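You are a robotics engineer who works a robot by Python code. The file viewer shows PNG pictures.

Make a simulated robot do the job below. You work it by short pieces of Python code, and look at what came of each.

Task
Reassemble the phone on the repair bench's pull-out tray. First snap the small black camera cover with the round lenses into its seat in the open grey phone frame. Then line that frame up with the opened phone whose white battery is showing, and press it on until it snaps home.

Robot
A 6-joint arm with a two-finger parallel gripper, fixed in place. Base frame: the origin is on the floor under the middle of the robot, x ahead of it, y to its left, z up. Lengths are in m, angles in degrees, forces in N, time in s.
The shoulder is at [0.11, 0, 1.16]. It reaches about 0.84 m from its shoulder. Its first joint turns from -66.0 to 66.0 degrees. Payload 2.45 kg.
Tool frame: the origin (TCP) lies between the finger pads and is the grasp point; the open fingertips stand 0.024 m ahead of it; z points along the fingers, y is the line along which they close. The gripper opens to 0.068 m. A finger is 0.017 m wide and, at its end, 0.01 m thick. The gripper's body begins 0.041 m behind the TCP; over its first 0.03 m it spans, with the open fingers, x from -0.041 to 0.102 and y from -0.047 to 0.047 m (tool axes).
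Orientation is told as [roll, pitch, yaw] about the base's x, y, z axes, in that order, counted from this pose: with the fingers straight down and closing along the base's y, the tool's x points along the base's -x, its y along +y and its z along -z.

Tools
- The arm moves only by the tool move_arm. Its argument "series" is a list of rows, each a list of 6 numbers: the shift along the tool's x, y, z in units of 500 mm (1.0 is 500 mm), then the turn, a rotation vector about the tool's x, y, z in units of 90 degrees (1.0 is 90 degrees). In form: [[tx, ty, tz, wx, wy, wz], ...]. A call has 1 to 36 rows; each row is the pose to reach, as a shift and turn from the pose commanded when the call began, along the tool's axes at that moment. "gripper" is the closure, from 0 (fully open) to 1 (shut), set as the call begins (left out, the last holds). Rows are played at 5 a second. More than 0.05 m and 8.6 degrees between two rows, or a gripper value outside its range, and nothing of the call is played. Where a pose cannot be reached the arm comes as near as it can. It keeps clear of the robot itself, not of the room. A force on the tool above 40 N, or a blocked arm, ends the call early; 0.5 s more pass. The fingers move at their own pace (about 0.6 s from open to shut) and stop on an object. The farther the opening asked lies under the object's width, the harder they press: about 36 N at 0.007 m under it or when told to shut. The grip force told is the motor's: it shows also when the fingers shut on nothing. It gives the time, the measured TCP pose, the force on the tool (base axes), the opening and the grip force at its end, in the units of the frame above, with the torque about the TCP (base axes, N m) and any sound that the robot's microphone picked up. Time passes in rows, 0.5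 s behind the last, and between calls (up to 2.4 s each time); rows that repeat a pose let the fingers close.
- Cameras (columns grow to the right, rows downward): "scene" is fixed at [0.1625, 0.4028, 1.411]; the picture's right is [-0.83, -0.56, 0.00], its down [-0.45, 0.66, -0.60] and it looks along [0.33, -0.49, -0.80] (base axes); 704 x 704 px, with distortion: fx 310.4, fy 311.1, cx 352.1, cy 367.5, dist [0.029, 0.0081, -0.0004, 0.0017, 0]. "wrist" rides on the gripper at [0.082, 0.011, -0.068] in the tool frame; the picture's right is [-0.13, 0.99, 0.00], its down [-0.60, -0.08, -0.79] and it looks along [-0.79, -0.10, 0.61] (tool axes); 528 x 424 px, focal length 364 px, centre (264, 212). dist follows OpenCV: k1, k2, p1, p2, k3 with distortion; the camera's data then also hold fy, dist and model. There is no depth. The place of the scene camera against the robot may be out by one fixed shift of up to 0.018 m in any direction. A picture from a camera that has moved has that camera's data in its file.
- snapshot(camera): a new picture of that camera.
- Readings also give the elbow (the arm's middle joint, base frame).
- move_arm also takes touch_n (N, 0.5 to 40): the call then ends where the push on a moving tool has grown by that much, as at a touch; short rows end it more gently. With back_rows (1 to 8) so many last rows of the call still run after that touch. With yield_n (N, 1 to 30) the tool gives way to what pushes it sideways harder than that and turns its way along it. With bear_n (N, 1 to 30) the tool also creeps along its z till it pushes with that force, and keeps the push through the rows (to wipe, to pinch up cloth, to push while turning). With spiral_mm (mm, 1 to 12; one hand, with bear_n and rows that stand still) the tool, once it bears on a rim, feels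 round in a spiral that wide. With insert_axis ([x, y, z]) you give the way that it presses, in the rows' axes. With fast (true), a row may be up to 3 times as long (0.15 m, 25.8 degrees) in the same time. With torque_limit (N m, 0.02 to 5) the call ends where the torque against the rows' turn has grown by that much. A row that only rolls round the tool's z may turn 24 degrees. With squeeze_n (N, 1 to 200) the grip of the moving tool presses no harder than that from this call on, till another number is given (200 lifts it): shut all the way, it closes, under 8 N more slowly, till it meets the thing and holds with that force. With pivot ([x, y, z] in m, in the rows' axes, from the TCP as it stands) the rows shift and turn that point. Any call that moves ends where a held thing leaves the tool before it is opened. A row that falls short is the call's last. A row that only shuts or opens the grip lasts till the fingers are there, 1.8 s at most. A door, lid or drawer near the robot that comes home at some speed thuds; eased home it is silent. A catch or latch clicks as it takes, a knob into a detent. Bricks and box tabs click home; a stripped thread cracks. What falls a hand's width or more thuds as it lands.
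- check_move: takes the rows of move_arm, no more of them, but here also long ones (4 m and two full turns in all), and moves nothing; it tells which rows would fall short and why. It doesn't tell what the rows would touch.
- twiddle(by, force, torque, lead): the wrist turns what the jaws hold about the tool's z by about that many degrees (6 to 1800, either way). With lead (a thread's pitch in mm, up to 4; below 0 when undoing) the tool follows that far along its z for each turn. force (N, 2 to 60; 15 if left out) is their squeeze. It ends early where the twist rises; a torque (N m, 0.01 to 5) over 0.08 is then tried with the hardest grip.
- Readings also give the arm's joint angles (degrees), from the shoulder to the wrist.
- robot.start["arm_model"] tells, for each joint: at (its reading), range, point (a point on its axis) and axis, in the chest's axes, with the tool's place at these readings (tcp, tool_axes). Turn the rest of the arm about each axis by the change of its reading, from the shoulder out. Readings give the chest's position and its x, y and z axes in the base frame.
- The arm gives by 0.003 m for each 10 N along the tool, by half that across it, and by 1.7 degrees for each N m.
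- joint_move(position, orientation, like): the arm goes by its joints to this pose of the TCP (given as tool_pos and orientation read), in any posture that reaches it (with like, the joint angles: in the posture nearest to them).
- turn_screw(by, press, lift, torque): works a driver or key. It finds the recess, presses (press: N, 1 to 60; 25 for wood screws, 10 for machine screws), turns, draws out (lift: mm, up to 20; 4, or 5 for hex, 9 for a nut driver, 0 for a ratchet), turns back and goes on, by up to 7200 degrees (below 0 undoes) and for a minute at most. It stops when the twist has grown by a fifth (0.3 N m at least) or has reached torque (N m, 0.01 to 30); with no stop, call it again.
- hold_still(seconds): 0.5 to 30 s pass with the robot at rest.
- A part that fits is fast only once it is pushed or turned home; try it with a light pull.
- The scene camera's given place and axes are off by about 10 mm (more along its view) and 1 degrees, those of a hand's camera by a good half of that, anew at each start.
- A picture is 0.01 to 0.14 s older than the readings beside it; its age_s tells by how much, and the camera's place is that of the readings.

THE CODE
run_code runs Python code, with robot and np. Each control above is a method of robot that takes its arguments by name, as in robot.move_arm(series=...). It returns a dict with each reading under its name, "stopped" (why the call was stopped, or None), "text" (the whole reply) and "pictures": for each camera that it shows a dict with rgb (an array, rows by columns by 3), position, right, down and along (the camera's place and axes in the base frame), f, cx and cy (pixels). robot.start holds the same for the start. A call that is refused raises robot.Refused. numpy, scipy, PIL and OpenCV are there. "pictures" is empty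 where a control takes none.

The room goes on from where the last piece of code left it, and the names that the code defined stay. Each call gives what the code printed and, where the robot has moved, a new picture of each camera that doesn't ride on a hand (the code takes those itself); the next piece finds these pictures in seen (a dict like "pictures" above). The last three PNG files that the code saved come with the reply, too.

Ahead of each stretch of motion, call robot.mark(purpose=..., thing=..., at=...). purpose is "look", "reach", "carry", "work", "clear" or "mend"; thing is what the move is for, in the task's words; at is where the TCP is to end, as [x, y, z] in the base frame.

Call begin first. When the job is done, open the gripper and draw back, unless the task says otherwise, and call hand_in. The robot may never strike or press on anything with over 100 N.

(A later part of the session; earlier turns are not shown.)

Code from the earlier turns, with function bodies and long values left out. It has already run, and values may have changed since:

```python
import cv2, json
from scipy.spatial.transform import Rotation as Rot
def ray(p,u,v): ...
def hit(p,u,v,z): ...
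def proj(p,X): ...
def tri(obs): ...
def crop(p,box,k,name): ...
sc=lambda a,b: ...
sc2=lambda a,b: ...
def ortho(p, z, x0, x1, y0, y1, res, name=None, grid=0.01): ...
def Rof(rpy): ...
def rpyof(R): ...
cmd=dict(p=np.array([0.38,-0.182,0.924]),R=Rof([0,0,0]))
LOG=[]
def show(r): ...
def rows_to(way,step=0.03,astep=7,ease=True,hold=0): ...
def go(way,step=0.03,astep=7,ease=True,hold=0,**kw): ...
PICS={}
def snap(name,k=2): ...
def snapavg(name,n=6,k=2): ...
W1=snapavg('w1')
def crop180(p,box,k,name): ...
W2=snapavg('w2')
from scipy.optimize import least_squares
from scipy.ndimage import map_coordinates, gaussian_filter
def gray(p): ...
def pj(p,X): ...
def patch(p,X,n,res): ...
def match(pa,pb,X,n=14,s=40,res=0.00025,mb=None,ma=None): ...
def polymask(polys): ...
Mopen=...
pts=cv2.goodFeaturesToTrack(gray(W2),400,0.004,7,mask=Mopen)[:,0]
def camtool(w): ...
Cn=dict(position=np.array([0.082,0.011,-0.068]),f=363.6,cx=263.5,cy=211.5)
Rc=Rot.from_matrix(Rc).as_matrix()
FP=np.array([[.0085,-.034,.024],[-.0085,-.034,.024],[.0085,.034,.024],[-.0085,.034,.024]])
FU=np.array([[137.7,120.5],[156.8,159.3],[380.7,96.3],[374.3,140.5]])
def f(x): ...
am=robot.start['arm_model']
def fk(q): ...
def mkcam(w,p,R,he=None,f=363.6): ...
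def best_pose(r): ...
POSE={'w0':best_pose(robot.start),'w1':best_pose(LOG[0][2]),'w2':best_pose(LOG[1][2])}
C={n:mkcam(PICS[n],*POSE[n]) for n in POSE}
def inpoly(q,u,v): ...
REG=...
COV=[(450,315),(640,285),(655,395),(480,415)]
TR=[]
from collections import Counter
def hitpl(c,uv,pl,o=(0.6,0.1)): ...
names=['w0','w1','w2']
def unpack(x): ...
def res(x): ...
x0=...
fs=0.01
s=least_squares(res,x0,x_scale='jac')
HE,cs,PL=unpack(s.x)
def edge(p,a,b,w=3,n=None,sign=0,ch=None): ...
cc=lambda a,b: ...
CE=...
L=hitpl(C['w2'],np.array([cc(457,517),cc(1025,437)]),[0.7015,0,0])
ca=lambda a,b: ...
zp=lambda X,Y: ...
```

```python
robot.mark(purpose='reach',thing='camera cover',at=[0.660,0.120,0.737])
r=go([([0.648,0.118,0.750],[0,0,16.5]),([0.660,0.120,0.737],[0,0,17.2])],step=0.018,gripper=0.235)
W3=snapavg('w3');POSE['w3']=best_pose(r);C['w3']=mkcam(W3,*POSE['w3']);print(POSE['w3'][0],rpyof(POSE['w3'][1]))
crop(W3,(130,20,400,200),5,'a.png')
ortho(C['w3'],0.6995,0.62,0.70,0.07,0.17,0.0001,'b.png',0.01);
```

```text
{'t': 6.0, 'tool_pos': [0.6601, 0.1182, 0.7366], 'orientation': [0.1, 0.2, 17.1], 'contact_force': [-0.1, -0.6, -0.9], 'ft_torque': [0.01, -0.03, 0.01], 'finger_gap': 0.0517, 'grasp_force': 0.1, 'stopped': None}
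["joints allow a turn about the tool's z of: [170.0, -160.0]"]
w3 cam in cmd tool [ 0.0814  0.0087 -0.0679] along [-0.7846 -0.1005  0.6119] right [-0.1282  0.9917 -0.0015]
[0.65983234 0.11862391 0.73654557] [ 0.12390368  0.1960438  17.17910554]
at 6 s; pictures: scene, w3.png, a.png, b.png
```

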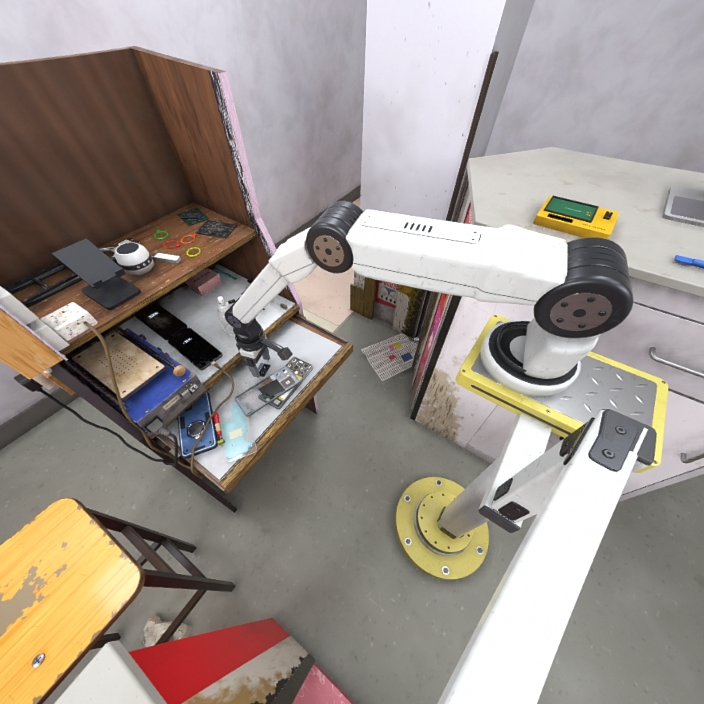

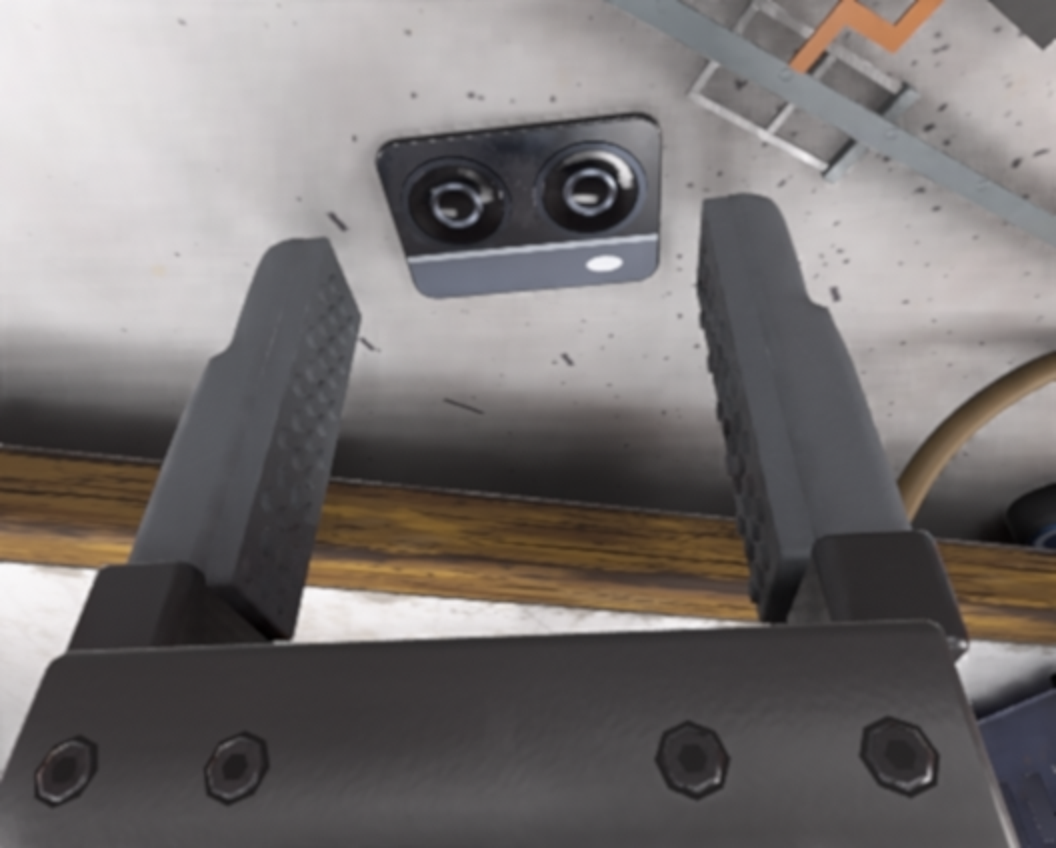

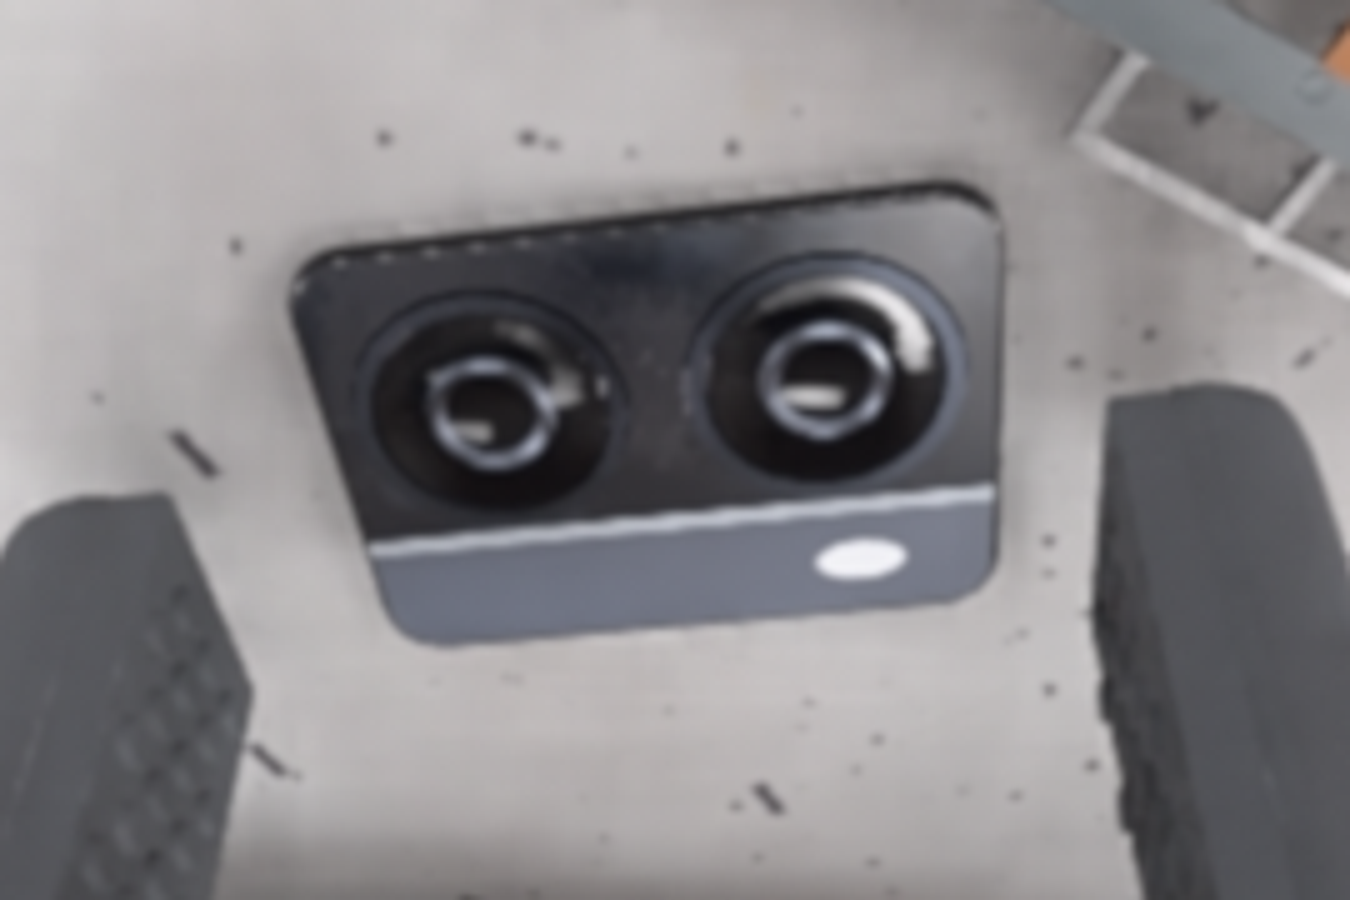

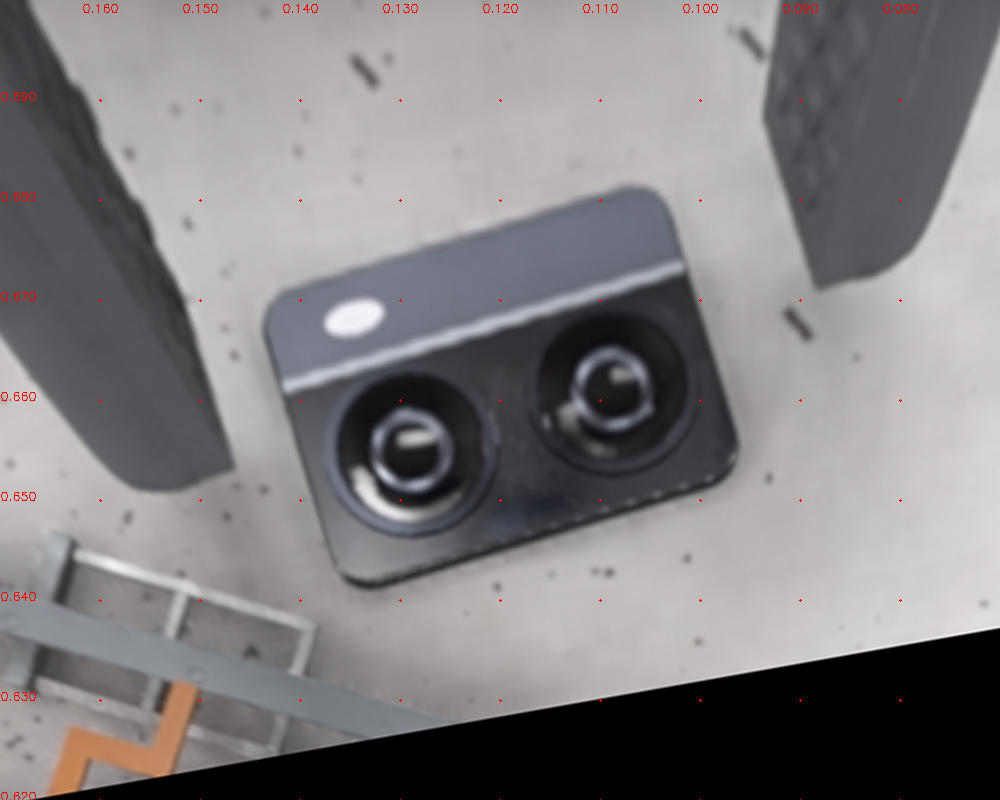

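```python
M3=polymask([[(255,245),(335,230),(368,315),(298,640),(755,618),(690,290),(698,190),(775,185),(835,300),(915,525),(1056,520),(1056,848),(0,848),(0,560),(120,560),(205,350)]])
COV3=[(362,135),(672,98),(675,290),(410,312)]
TRAY3=[(130,5),(590,5),(670,110),(830,195),(900,185),(1050,275),(1050,340),(900,420),(300,430),(100,330)]
def specks(p,mask,thr=5):
    g=gray(p);D=gaussian_filter(g,3.0)-gaussian_filter(g,1.1)
    mx=cv2.dilate(D,np.ones((9,9)));vv,uu=np.nonzero((D==mx)&(D>thr)&(cv2.erode(mask,np.ones((9,9)))>0));return np.stack([uu,vv],1).astype(float)
TR=[dict(t,ref='w2') for t in TR if t['k']!='tray']
MASK={'w0':Mopen,'w1':Mopen,'w2':Mopen,'w3':M3}
for u,v in specks(W3,M3,3.5):
    if inpoly(TRAY3,u,v) and not inpoly(COV3,u,v):
        t=dict(k='tray',ref='w3',obs={'w3':np.array([u,v])},X=hit(C['w3'],u,v,0.6975))
        for n in('w2','w1'):
            m=match(C['w3'],C[n],t['X'],s=10,n=9,ma=M3,mb=Mopen)
            if m and m[1]>0.88:t['obs'][n]=m[0]
        if len(t['obs'])>1:TR.append(t)
print(Counter((t['k'],tuple(t['obs'])) for t in TR))
c3=lambda a,b:(130+a/5-.5,20+b/5-.5)
FU2=np.array([c3(168,490),c3(256,690),c3(1107,399),c3(1090,612)])
FOBS=[(0.0679,FU),(0.0517,FU2)]
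names=['w0','w1','w2','w3']
def res(x):
    he,cs,pl=unpack(x);r=[]
    for g_,U in FOBS:
        P=FP.copy();P[:,0]=np.sign(P[:,0])*x[6];P[:,1]=np.sign(P[:,1])*g_/2
        r.append((pj(mkcam(None,np.zeros(3),np.eye(3),he,363.6+x[12]),P)-U).ravel()/.4)
    r+=[he[:3]/.008,he[3:]/.6,[x[12]/fs],(x[13:].reshape(-1,6)/[.0005,.0005,.0005,.07,.07,.07]).ravel()]
    e=[]
    for t in TR:
        X=hitpl(cs[t['ref']],t['obs'][t['ref']],pl[t['k']])[0]
        for n in t['obs']:
            if n!=t['ref']:e.append((pj(cs[n],X)-t['obs'][n])/.15)
    e=np.concatenate(e);e=np.sign(e)*np.sqrt(4*np.log1p(e*e/4))
    return np.concatenate(r+[e])
def BA():
    global HE,PL,s
    x0=np.r_[HE,.0078,.7026,.6975,.711,-.06,-.03,0,np.zeros(6*len(names))]
    s=least_squares(res,x0,x_scale='jac');cov=np.linalg.inv(s.jac.T@s.jac)
    np.set_printoptions(suppress=True,linewidth=150)
    print(s.cost,len(s.fun));print(s.x[:13].round(4));print(np.sqrt(np.diag(cov))[:13].round(4));print(s.x[13:].reshape(-1,6).round(4));print(s.fun[:8*len(FOBS)].round(1))
    HE,cs,PL=unpack(s.x)
    for n in names: cs[n]['rgb']=PICS[n]['rgb'];cs[n]['g']=gray(PICS[n]);C[n]=cs[n]
BA()
CE3=dict(left=edge(W3,c3(298,330),c3(385,600)),right=edge(W3,c3(1003,240),c3(997,555)),near=edge(W3,c3(360,243),c3(915,180),w=1.5),far=edge(W3,c3(470,645),c3(930,604)),line=edge(W3,c3(390,541),c3(980,486),w=1.5))
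for k,e in CE3.items():
    X=hitpl(C['w3'],e,[0.6995,0,0]);d=X[1]-X[0];print(k,X[:,:2].round(4).tolist(),np.degrees(np.arctan2(d[1],d[0]))%90)
for q in[(860,558),(372,548),(995,492),(410,630),(985,585),(305,268),(990,200),(493,412),(825,378)]:
    u,v=c3(*q);X=hit(C['w3'],u,v,0.70);ob=[(C['w3'],u,v)]
    for n in('w2','w1'):
        m=match(C['w3'],C[n],X,s=10,n=16)
        if m:ob.append((C[n],*m[0]))
    if len(ob)>1:print(q,tri(ob))
```

```text
Counter({('board', ('w2', 'w1')): 30, ('plate', ('w2', 'w1')): 28, ('tray', ('w3', 'w2', 'w1')): 9, ('tray', ('w3', 'w2')): 7, ('tray', ('w3', 'w1')): 5, ('board', ('w2', 'w1', 'w0')): 2})
128.2947836818041 231
[-0.0126  0.0006  0.009   0.7473 -0.2402  0.0153  0.0077  0.7023  0.6974  0.7106 -0.0652 -0.0268 -0.    ]
[0.0002 0.0002 0.0002 0.0981 0.1287 0.085  0.0001 0.0006 0.0007 0.0006 0.0087 0.0071 0.01  ]
[[ 0.      0.0001  0.0001  0.0159 -0.0068  0.0071]
 [-0.0003  0.     -0.0003 -0.0504  0.0311  0.003 ]
 [ 0.0001 -0.0002 -0.0001  0.0312  0.0062 -0.0052]
 [ 0.0002  0.0001  0.0002 -0.0136 -0.0352  0.003 ]]
[-2.  -0.  -0.8 -0.2  1.3 -0.5  0.9 -0.6  2.7  0.7  0.8 -1.1 -2.  -0.2 -1.1  1.9]
left [[0.6578, 0.0967], [0.6783, 0.1028]] 16.545455265830228
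right [[0.6445, 0.137], [0.6667, 0.1438]] 16.88666859530615
near [[0.6514, 0.1004], [0.642, 0.1309]] 17.006162892781262
far [[0.6814, 0.1093], [0.6719, 0.1405]] 16.93319184906005
line [[0.6727, 0.1035], [0.6614, 0.1408]] 16.900328301271898
(860, 558) (array([0.66872292, 0.13459564, 0.69933302]), [0.1, 0.1, 0.1])
(372, 548) (array([0.67474336, 0.10205383, 0.69827621]), [0.2, 0.1, 0.2])
(995, 492) (array([0.66166572, 0.14167818, 0.69939728]), [0.2, 0.0, 0.2])
(410, 630) (array([0.68108721, 0.10507301, 0.6990199 ]), [0.1, 0.0, 0.1])
(985, 585) (array([0.66943946, 0.14350277, 0.69925576]), [0.2, 0.0, 0.2])
(305, 268) (array([0.65409608, 0.09730814, 0.69835638]), [0.2, 0.1, 0.1])
(990, 200) (array([0.64189934, 0.13494935, 0.7000313 ]), [0.2, 0.3, 0.1])
(493, 412) (array([0.66047509, 0.10885878, 0.70077157]), [0.2, 0.0, 0.2])
(825, 378) (array([0.6539557 , 0.12838297, 0.70137393]), [0.2, 0.0, 0.2])
at 6 s; pictures: none, as the robot has not moved
```

```python
def unpack(x):
    he=x[:6];cs={}
    for i,n in enumerate(names):
        d=x[13+6*i:19+6*i];cs[n]=mkcam(None,POSE[n][0]+d[:3],Rot.from_rotvec(d[3:],degrees=True).as_matrix()@POSE[n][1],he)
    return he,cs,dict(board=[x[7],0,0],tray=[x[8],0,0],plate=x[9:12])
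EXTRA=lambda x,he,cs,pl:[]
def res(x):
    he,cs,pl=unpack(x);r=[]
    for g_,U in FOBS:
        P=FP.copy();P[:,0]=np.sign(P[:,0])*x[6];P[:,1]=np.sign(P[:,1])*(g_+x[12])/2
        r.append((pj(mkcam(None,np.zeros(3),np.eye(3),he),P)-U).ravel()/.4)
    r+=[he[:3]/.008,he[3:]/.6,[x[12]/.004],(x[13:].reshape(-1,6)/[.0005,.0005,.0005,.07,.07,.07]).ravel(),EXTRA(x,he,cs,pl)]
    e=[]
    for t in TR:
        X=hitpl(cs[t['ref']],t['obs'][t['ref']],pl[t['k']])[0]
        for n in t['obs']:
            if n!=t['ref']:e.append((pj(cs[n],X)-t['obs'][n])/.15)
    e=np.concatenate(e);e=np.sign(e)*np.sqrt(4*np.log1p(e*e/4))
    return np.concatenate(r+[e])
BA()
zt=PL['tray'][0]
for k,e in CE3.items():
    X=hitpl(C['w3'],e,[zt+.0016,0,0]);d=X[1]-X[0];print(k,X[:,:2].round(4).tolist(),np.degrees(np.arctan2(d[1],d[0]))%90)
ortho(C['w3'],zt+.0016,0.62,0.70,0.07,0.17,0.0001,'b.png',0.01);
```

```text
118.45698973501653 231
[-0.0095  0.0014  0.0053  0.8176 -0.2396  0.0814  0.0081  0.7061  0.701   0.7141 -0.0651 -0.0279  0.0027]
[0.0008 0.0003 0.0009 0.0989 0.1283 0.0861 0.0001 0.0011 0.0011 0.001  0.0087 0.0071 0.0006]
[[-0.      0.0001  0.0001  0.0182 -0.0062  0.0097]
 [-0.0003 -0.0002 -0.0002 -0.0487  0.0269 -0.0032]
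 [ 0.     -0.0002 -0.0001  0.0337  0.0063 -0.0098]
 [ 0.0002  0.0003  0.0002 -0.0169 -0.0323  0.0044]]
[-0.7 -0.1  0.5 -0.3 -0.2 -0.4 -0.2 -0.5  0.9  0.9 -0.7 -0.9 -0.2 -0.4  0.7  1.7]
left [[0.6551, 0.0964], [0.6758, 0.1025]] 16.48192355060433
right [[0.6417, 0.137], [0.6641, 0.1437]] 16.821705505437972
near [[0.6486, 0.1001], [0.6393, 0.1308]] 16.983473632168312
far [[0.6789, 0.109], [0.6693, 0.1404]] 16.934132273848704
line [[0.6701, 0.1032], [0.6587, 0.1407]] 16.893746477258944
at 6 s; pictures: b.png
```

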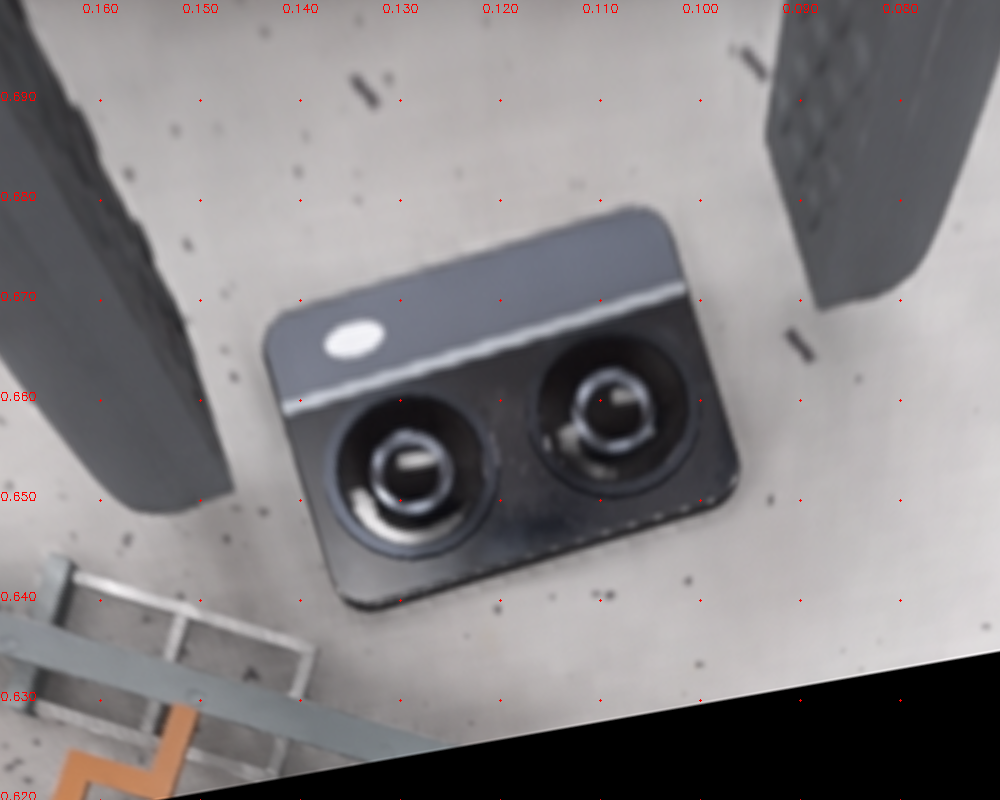

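```python
def play(poses,**kw):
    rows=[[float(x) for x in list(cmd['R'].T@(np.array(p)-cmd['p'])/0.5)+list(Rot.from_matrix(cmd['R'].T@R).as_rotvec(degrees=True)/90)] for p,R in poses]
    r=robot.move_arm(series=rows,**kw)
    if r['stopped'] or 'bear_n' in kw or 'yield_n' in kw: cmd['p']=best_pose(r)[0];cmd['R']=poses[-1][1]
    else: cmd['p'],cmd['R']=np.array(poses[-1][0],float),poses[-1][1]
    LOG.append((cmd['p'].copy(),cmd['R'].copy(),{k:v for k,v in r.items() if k!='pictures'}))
    show(r);print('fk',*[v.round(4) for v in fk(r['joint angles'])]);return r
robot.mark(purpose='reach',thing='camera cover',at=[0.661,0.1205,0.725])
Rg=Rof([0,0,16.9])
zs=[0.734,0.731,0.729]+list(np.arange(0.728,0.7175,-0.0007))
r=play([([0.661,0.1212,z],Rg) for z in zs],gripper=0.295,touch_n=2.5)
W4=snapavg('w4');POSE['w4']=best_pose(r);C['w4']=mkcam(W4,*POSE['w4'])
crop(W4,(130,40,400,220),5,'a.png')
```

```text
{'t': 9.0, 'tool_pos': [0.6616, 0.1225, 0.7245], 'orientation': [0.1, 0.2, 16.7], 'contact_force': [0.1, -0.4, 0.1], 'ft_torque': [-0.05, -0.01, 0.03], 'finger_gap': 0.0478, 'grasp_force': 0.2, 'stopped': "stopped in row 13: the force on the tool changed by as much as was asked; the commanded pose now lies on the row's line, as far along as the tool got"}
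["joints allow a turn about the tool's z of: [170.0, -160.0]", "stopped in row 13: the force on the tool changed by as much as was asked; the commanded pose now lies on the row's line, as far along as the tool got"]
fk [0.661  0.1218 0.7243] [ 0.0729  0.0994 16.8342]
w4 cam in cmd tool [ 0.0819  0.0111 -0.0673] along [-0.7846 -0.1036  0.6113] right [-0.1323  0.9913 -0.0017]
at 9 s; pictures: scene, w4.png, a.png
```

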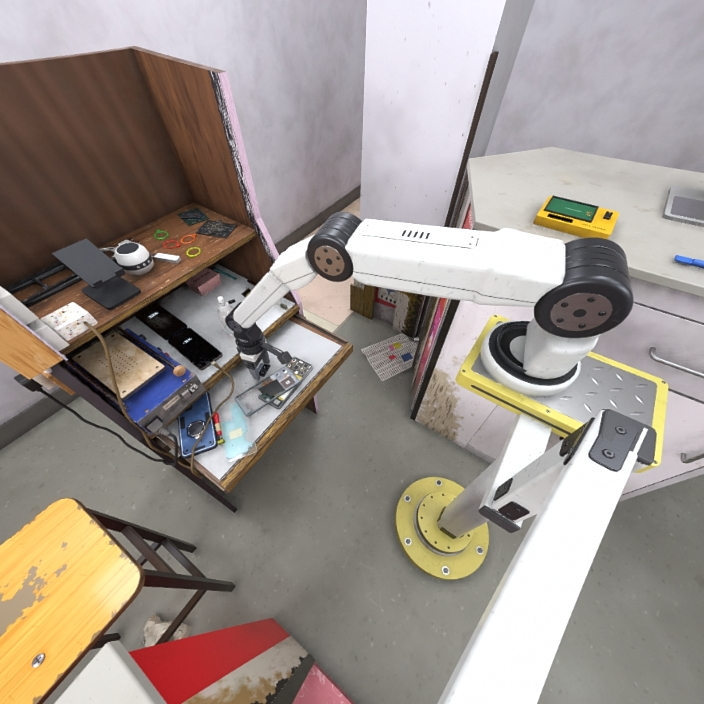

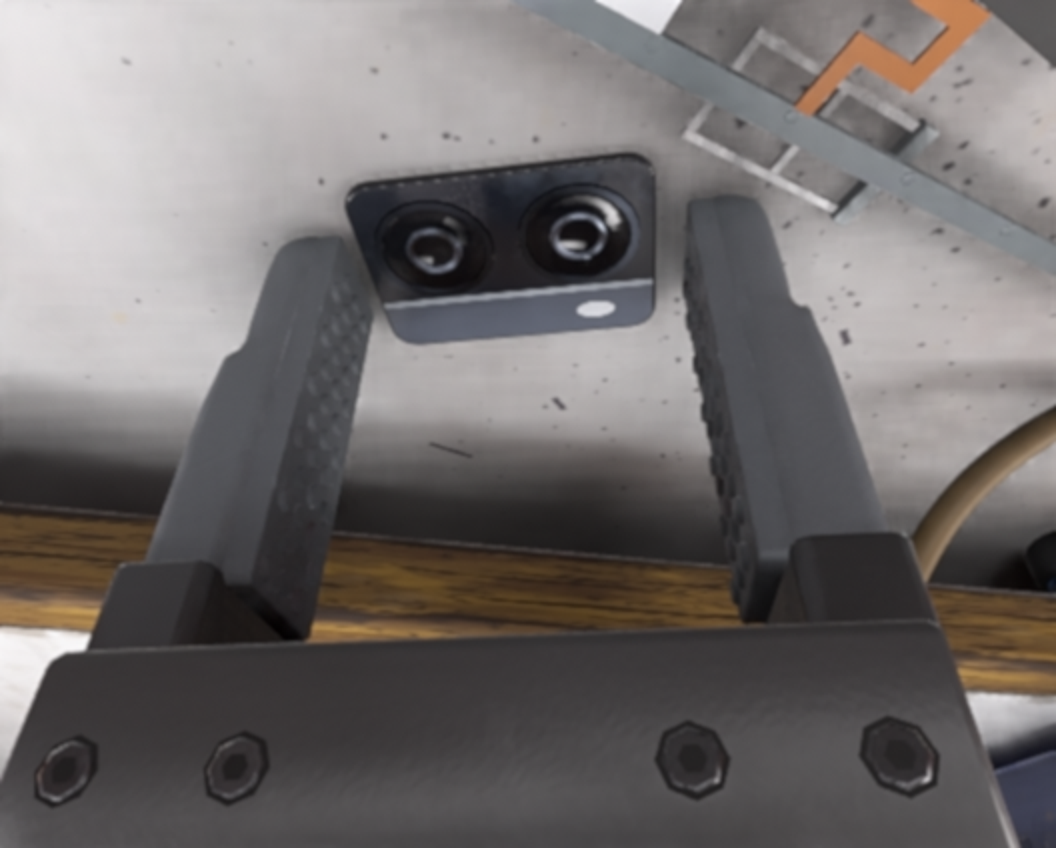

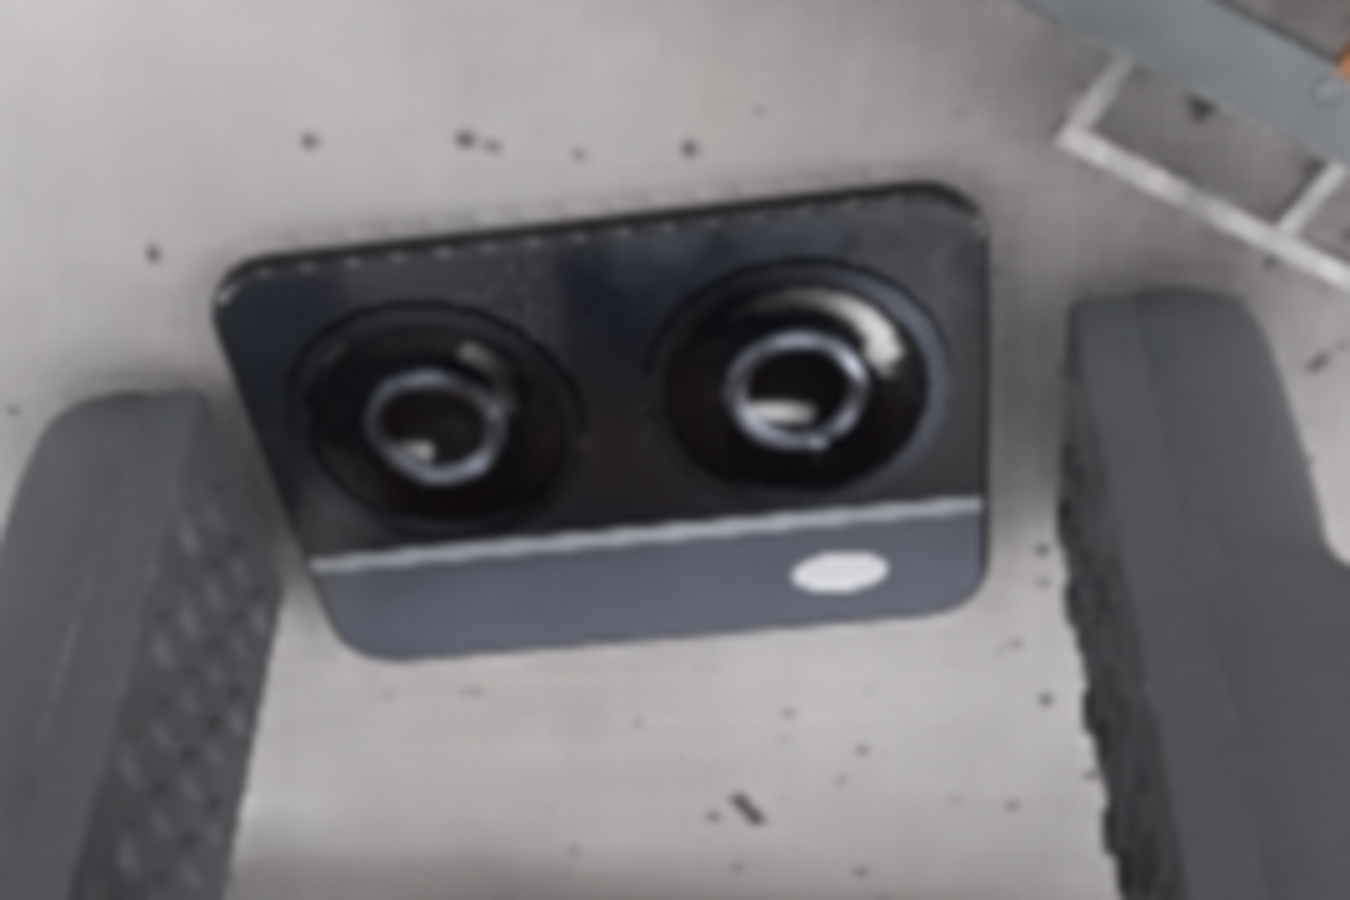

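```python
robot.mark(purpose='reach',thing='camera cover',at=[0.661,0.121,0.724])
cmd['p']=np.array([0.661,0.1212,0.7243])
r=play([(cmd['p']+[0,-0.0003,-0.0002],Rg)]*4,gripper=1.0,squeeze_n=15)
W5=snapavg('w5');POSE['w5']=best_pose(r);C['w5']=mkcam(W5,*POSE['w5'])
crop(W5,(130,40,400,220),5,'a.png')
```

```text
{'t': 10.4, 'tool_pos': [0.6616, 0.1225, 0.7245], 'orientation': [0.1, 0.2, 16.7], 'contact_force': [0.1, 0.2, 0.2], 'ft_torque': [0.04, -0.01, 0.0], 'finger_gap': 0.0424, 'grasp_force': 12.9, 'stopped': None}
['mean force: [-0.36, 0.38, 0.23]', "joints allow a turn about the tool's z of: [170.0, -160.0]"]
fk [0.661  0.1218 0.7243] [ 0.0729  0.0994 16.8342]
w5 cam in cmd tool [ 0.0815  0.0121 -0.0676] along [-0.7845 -0.1037  0.6113] right [-0.1323  0.9913 -0.0016]
at 10 s; pictures: scene, w5.png, a.png
```

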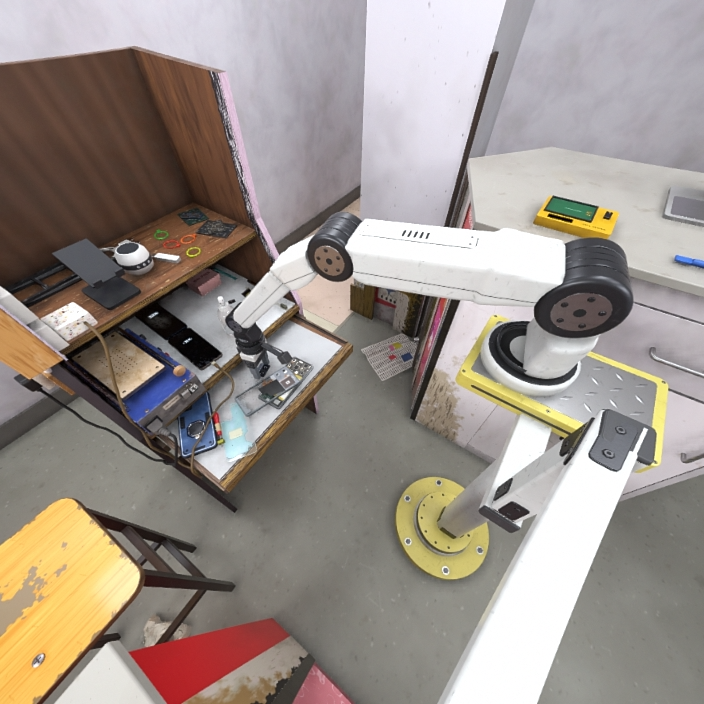

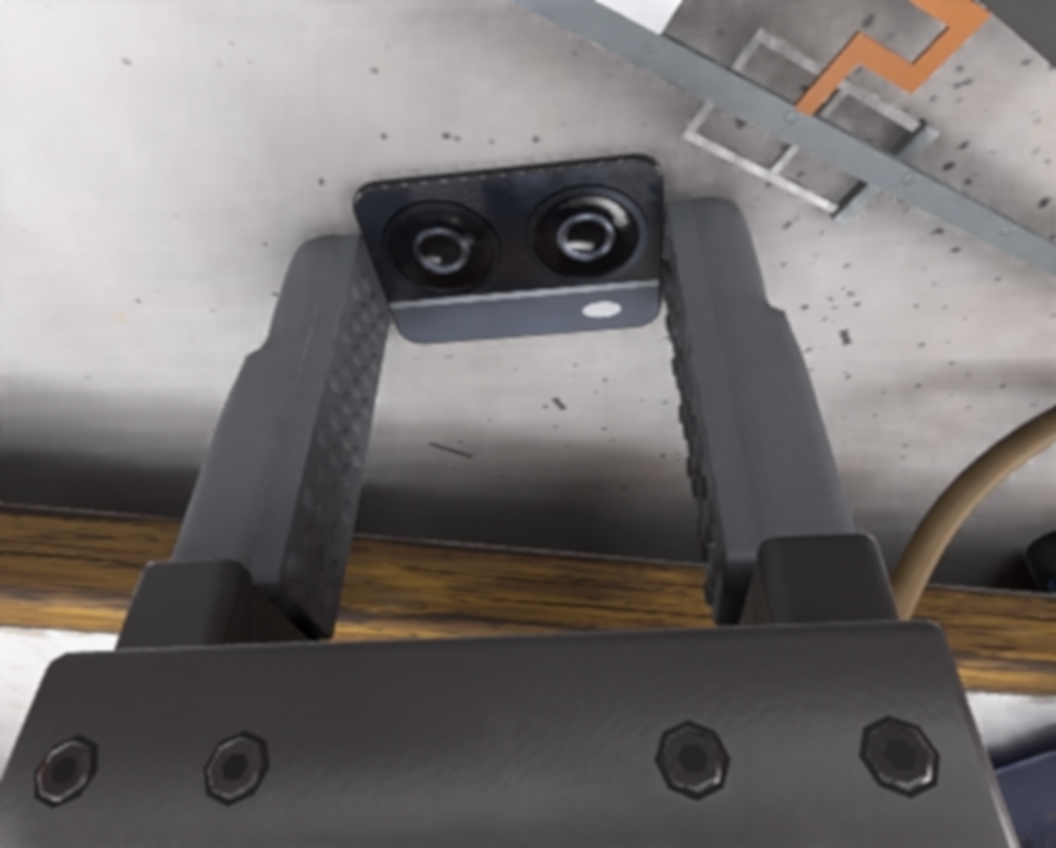

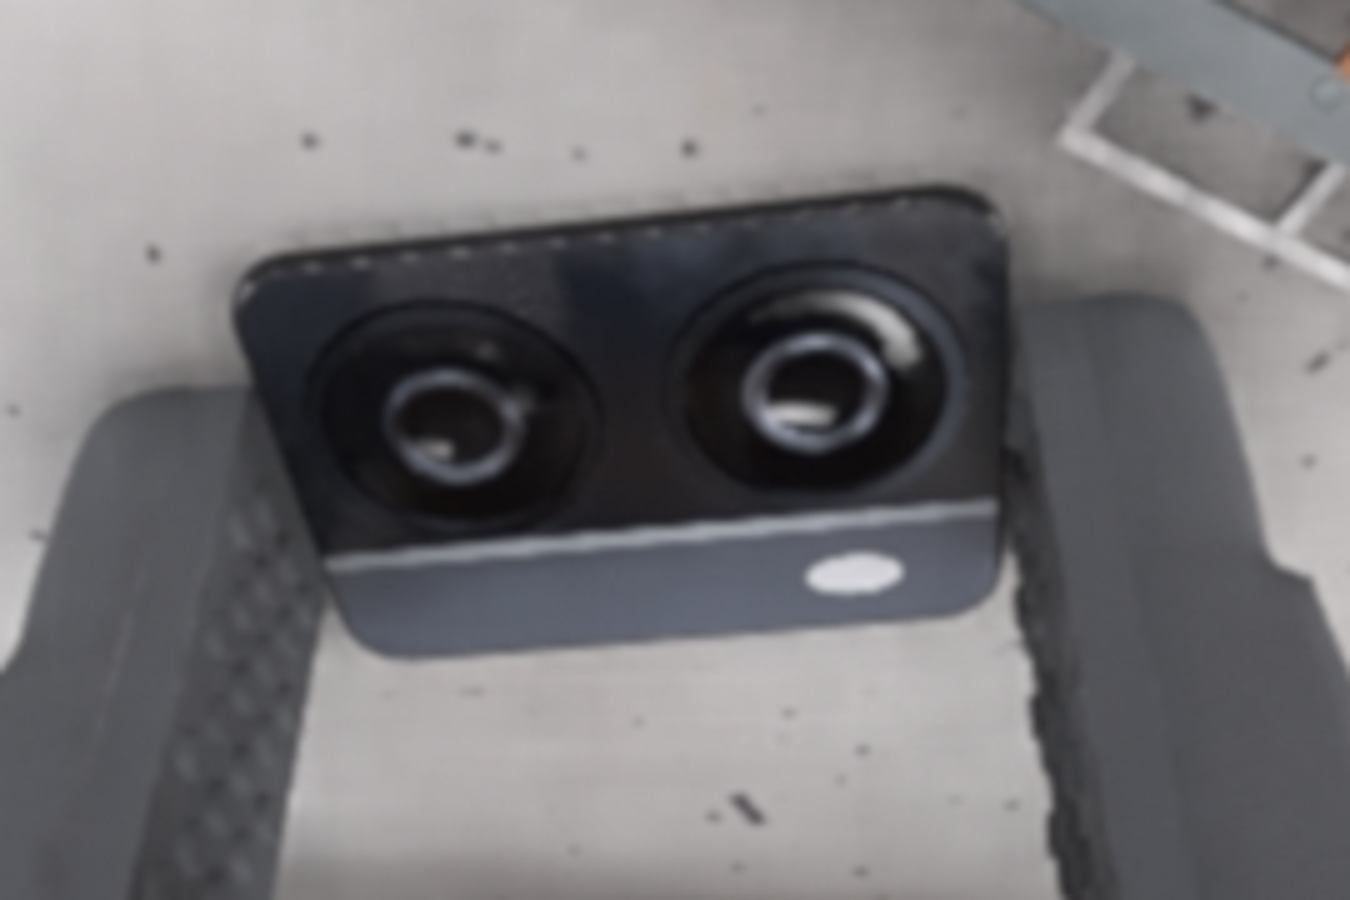

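```python
M4=polymask([[(270,240),(345,228),(380,315),(312,640),(738,618),(678,290),(683,192),(765,188),(820,300),(915,525),(1056,520),(1056,848),(0,848),(0,560),(135,560),(215,350)]])
MASK['w4']=M4
for t in TR:
    if t['k']=='tray':
        X=hitpl(C['w3'],t['obs']['w3'],PL['tray'])[0]
        m=match(C['w3'],C['w4'],X,s=10,n=9,ma=M3,mb=M4)
        if m and m[1]>0.88:t['obs']['w4']=m[0]
names=['w0','w1','w2','w3','w4']
EXTRA=lambda x,he,cs,pl:[(POSE['w4'][0][2]+x[13+24+2]-0.024-0.0001-pl['tray'][0])/0.0003]
BA()
c5=lambda a,b:(130+a/5-.5,40+b/5-.5)
C['w5']=dict(C['w4'],rgb=W5['rgb'],g=gray(W5))
def toolpose(c):
    R=np.stack([c['right'],c['down'],c['along']],1)@(Rot.from_rotvec(HE[3:6],degrees=True).as_matrix()@Rc).T
    return c['position']-R@(Cn['position']+HE[:3]),R
p5,R5=toolpose(C['w5']);zt=PL['tray'][0]
CE5=dict(left=edge(W5,c5(238,330),c5(335,605)),right=edge(W5,c5(1008,240),c5(997,565)),near=edge(W5,c5(310,252),c5(905,186),w=1.5),far=edge(W5,c5(430,658),c5(930,617)),line=edge(W5,c5(345,556),c5(985,501),w=1.5))
for k,e in CE5.items():
    X=(hitpl(C['w5'],e,[zt+(0 if k=='near' else .0016),0,0])-p5)@R5;d=X[1]-X[0];print(k,(X*1000).round(1).tolist())
for h in(.0016,.0025,.003):print(((hitpl(C['w5'],np.array([c5(455,425),c5(815,392)]),[zt+h,0,0])-p5)@R5*1000).round(1))
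HC=[hitpl(C['w2'],np.array(H),PL['plate']).mean(0) for H in([ca(400,338),ca(508,375),ca(473,462),ca(368,425)],[ca(727,447),ca(828,478),ca(785,555),ca(686,523)])]
nz=np.array([-PL['plate'][1],-PL['plate'][2],1]);nz/=np.linalg.norm(nz)
uy=HC[1]-HC[0];print(np.linalg.norm(uy));uy/=np.linalg.norm(uy)
RF=np.stack([np.cross(uy,nz),uy,nz],1);OF=(HC[0]+HC[1])/2
Rs=np.stack([RF[:,0],-RF[:,1],-RF[:,2]],1);print(OF,rpyof(Rs))
def orthoF(p,O,R,x0,x1,y0,y1,res,name=None,grid=0.01,z=0):
    q=dict(p);q['position']=R.T@(p['position']-O)
    for k in('right','down','along'):q[k]=R.T@p[k]
    return ortho(q,z,x0,x1,y0,y1,res,name,grid)
orthoF(C['w2'],OF,RF,-0.04,0.02,-0.035,0.06,0.00008,'a.png');
orthoF(C['w1'],OF,RF,-0.08,0.02,-0.035,0.15,0.00013,'b.png');
ph=OF-0.006*RF[:,0]+(0.024+0.03)*nz
Ry=lambda a:Rof([0,0,a])
way=[([0.659,0.121,0.742],Ry(17.5)),([0.640,0.116,0.764],Ry(45)),([0.612,0.108,0.772],Ry(105)),(ph,Rs)]
rows,_,_=rows_to(way,0.012,8);print(len(rows));print(robot.check_move(series=rows)['text'])
```

```text
128.02376257404967 270
[-0.0101  0.0012  0.0061  0.7827 -0.2531  0.0412  0.008   0.7053  0.7002  0.7134 -0.0651 -0.0276  0.0022]
[0.0004 0.0002 0.0004 0.093  0.1173 0.0804 0.0001 0.0006 0.0004 0.0005 0.0087 0.007  0.0003]
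[[-0.      0.0001  0.0001  0.0142 -0.0053  0.0069]
 [-0.0003 -0.     -0.0002 -0.046   0.0273  0.0166]
 [ 0.     -0.     -0.      0.0348 -0.0004  0.0051]
 [ 0.0003  0.0005  0.0002  0.0147 -0.0639  0.0417]
 [ 0.     -0.0005 -0.0001 -0.0355  0.0367 -0.0604]]
[-1.  -0.1  0.1 -0.3  0.2 -0.3 -0.  -0.5  1.3  0.8 -0.4 -1.  -0.5 -0.3  0.3  1.8]
left [[12.8, -21.2, 22.4], [-8.5, -21.4, 22.4]]
right [[13.4, 21.6, 22.5], [-10.0, 21.1, 22.4]]
near [[16.3, -16.1, 24.0], [16.1, 16.1, 24.1]]
far [[-14.3, -16.5, 22.3], [-14.5, 16.8, 22.4]]
line [[-4.3, -19.6, 22.4], [-4.5, 20.3, 22.4]]
[[  4.9 -10.5  22.4]
 [  4.8  10.6  22.4]]
[[  5.6 -10.2  21.5]
 [  5.5  10.6  21.5]]
[[  6.  -10.1  21. ]
 [  5.9  10.6  21. ]]
0.021071019258156923
[0.60378184 0.10426079 0.71306853] [  2.59660576  -3.1061533  163.05827236]
25
every row is in reach
at 10 s; pictures: scene, a.png, b.png
```

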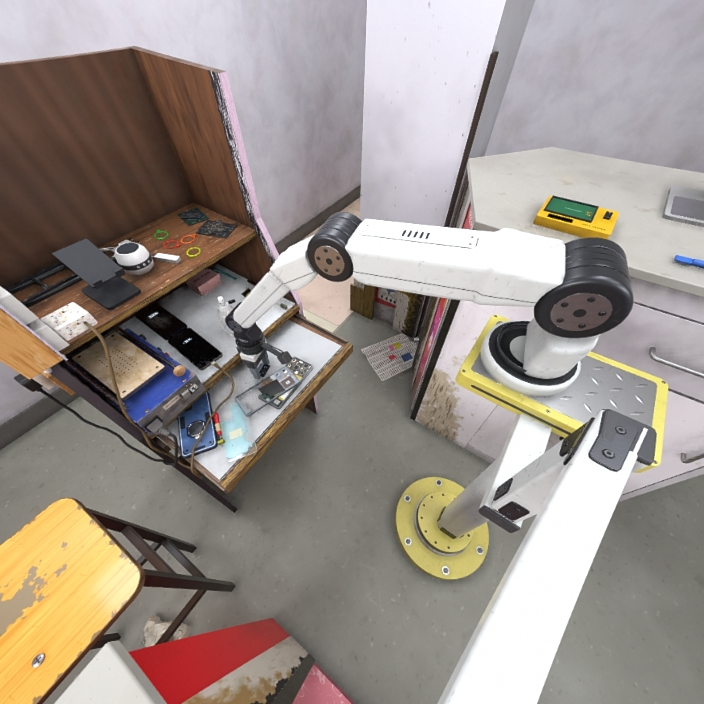

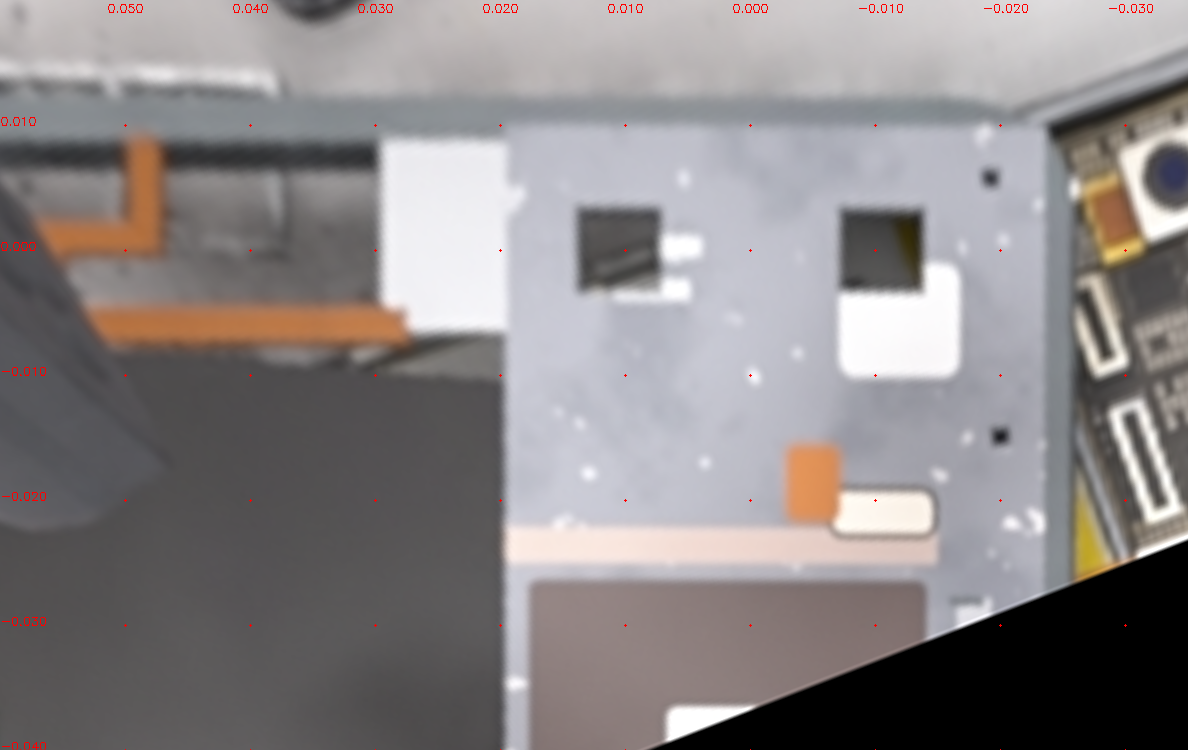

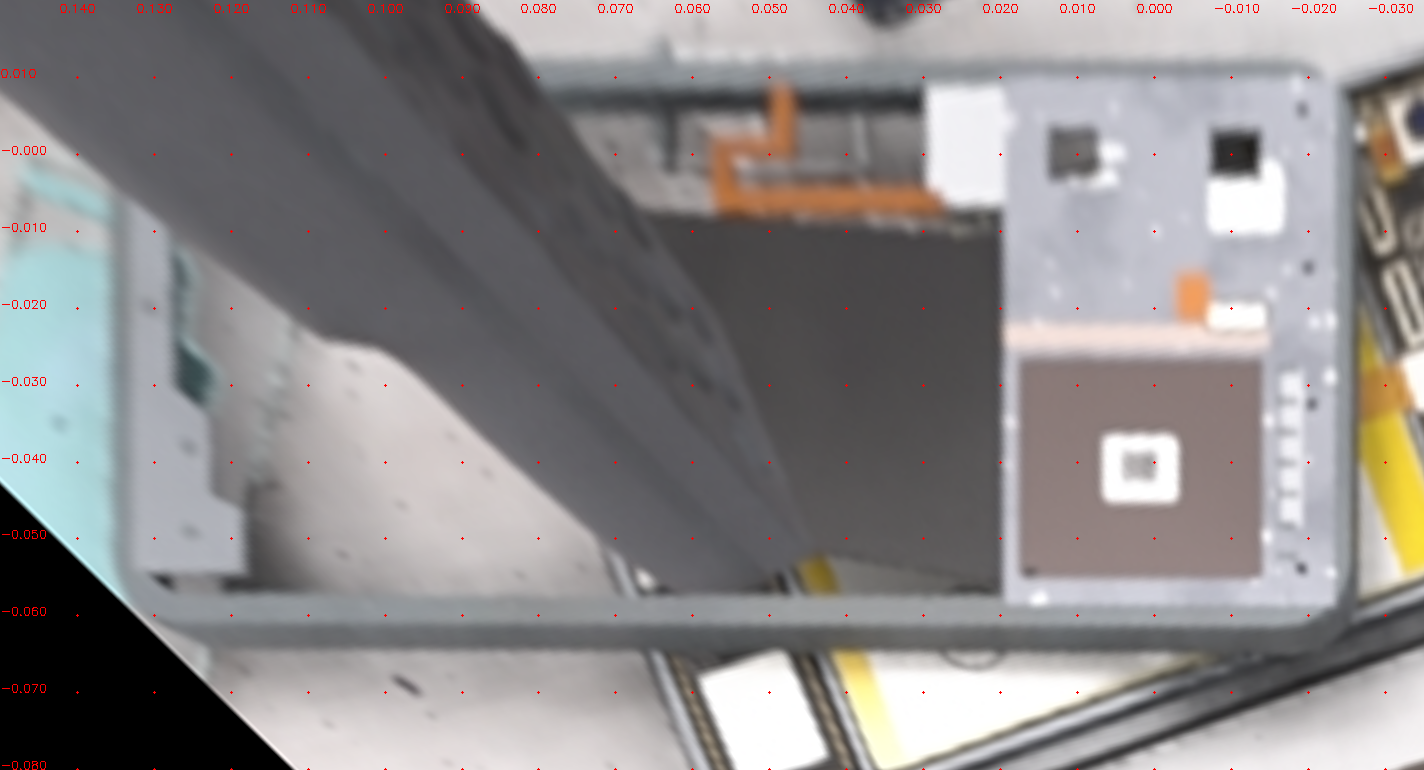

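```python
robot.mark(purpose='carry',thing='camera cover',at=[float(x) for x in ph])
r=go(way,0.012,8)
W6=snapavg('w6');POSE['w6']=best_pose(r);C['w6']=mkcam(W6,*POSE['w6']);print(ph,POSE['w6'][0],rpyof(POSE['w6'][1]))
crop(W6,(130,0,400,220),5,'a.png')
orthoF(C['w6'],OF,RF,-0.08,0.02,-0.035,0.15,0.00013,'b.png');
```

```text
{'t': 15.9, 'tool_pos': [0.6032, 0.1079, 0.7675], 'orientation': [2.7, -3.1, 162.9], 'contact_force': [0.2, -0.6, 0.8], 'ft_torque': [0.03, 0.02, 0.01], 'finger_gap': 0.0424, 'grasp_force': 13.0, 'stopped': None}
["joints allow a turn about the tool's z of: [320.0, -20.0]"]
w6 cam in cmd tool [ 0.0845  0.0098 -0.0678] along [-0.7855 -0.1047  0.6099] right [-0.1336  0.991  -0.0017]
[0.60155973 0.10749508 0.76725895] [0.60201543 0.10784645 0.76716259] [  2.66990853  -3.03989844 162.85493912]
at 16 s; pictures: scene, w6.png, a.png, b.png
```

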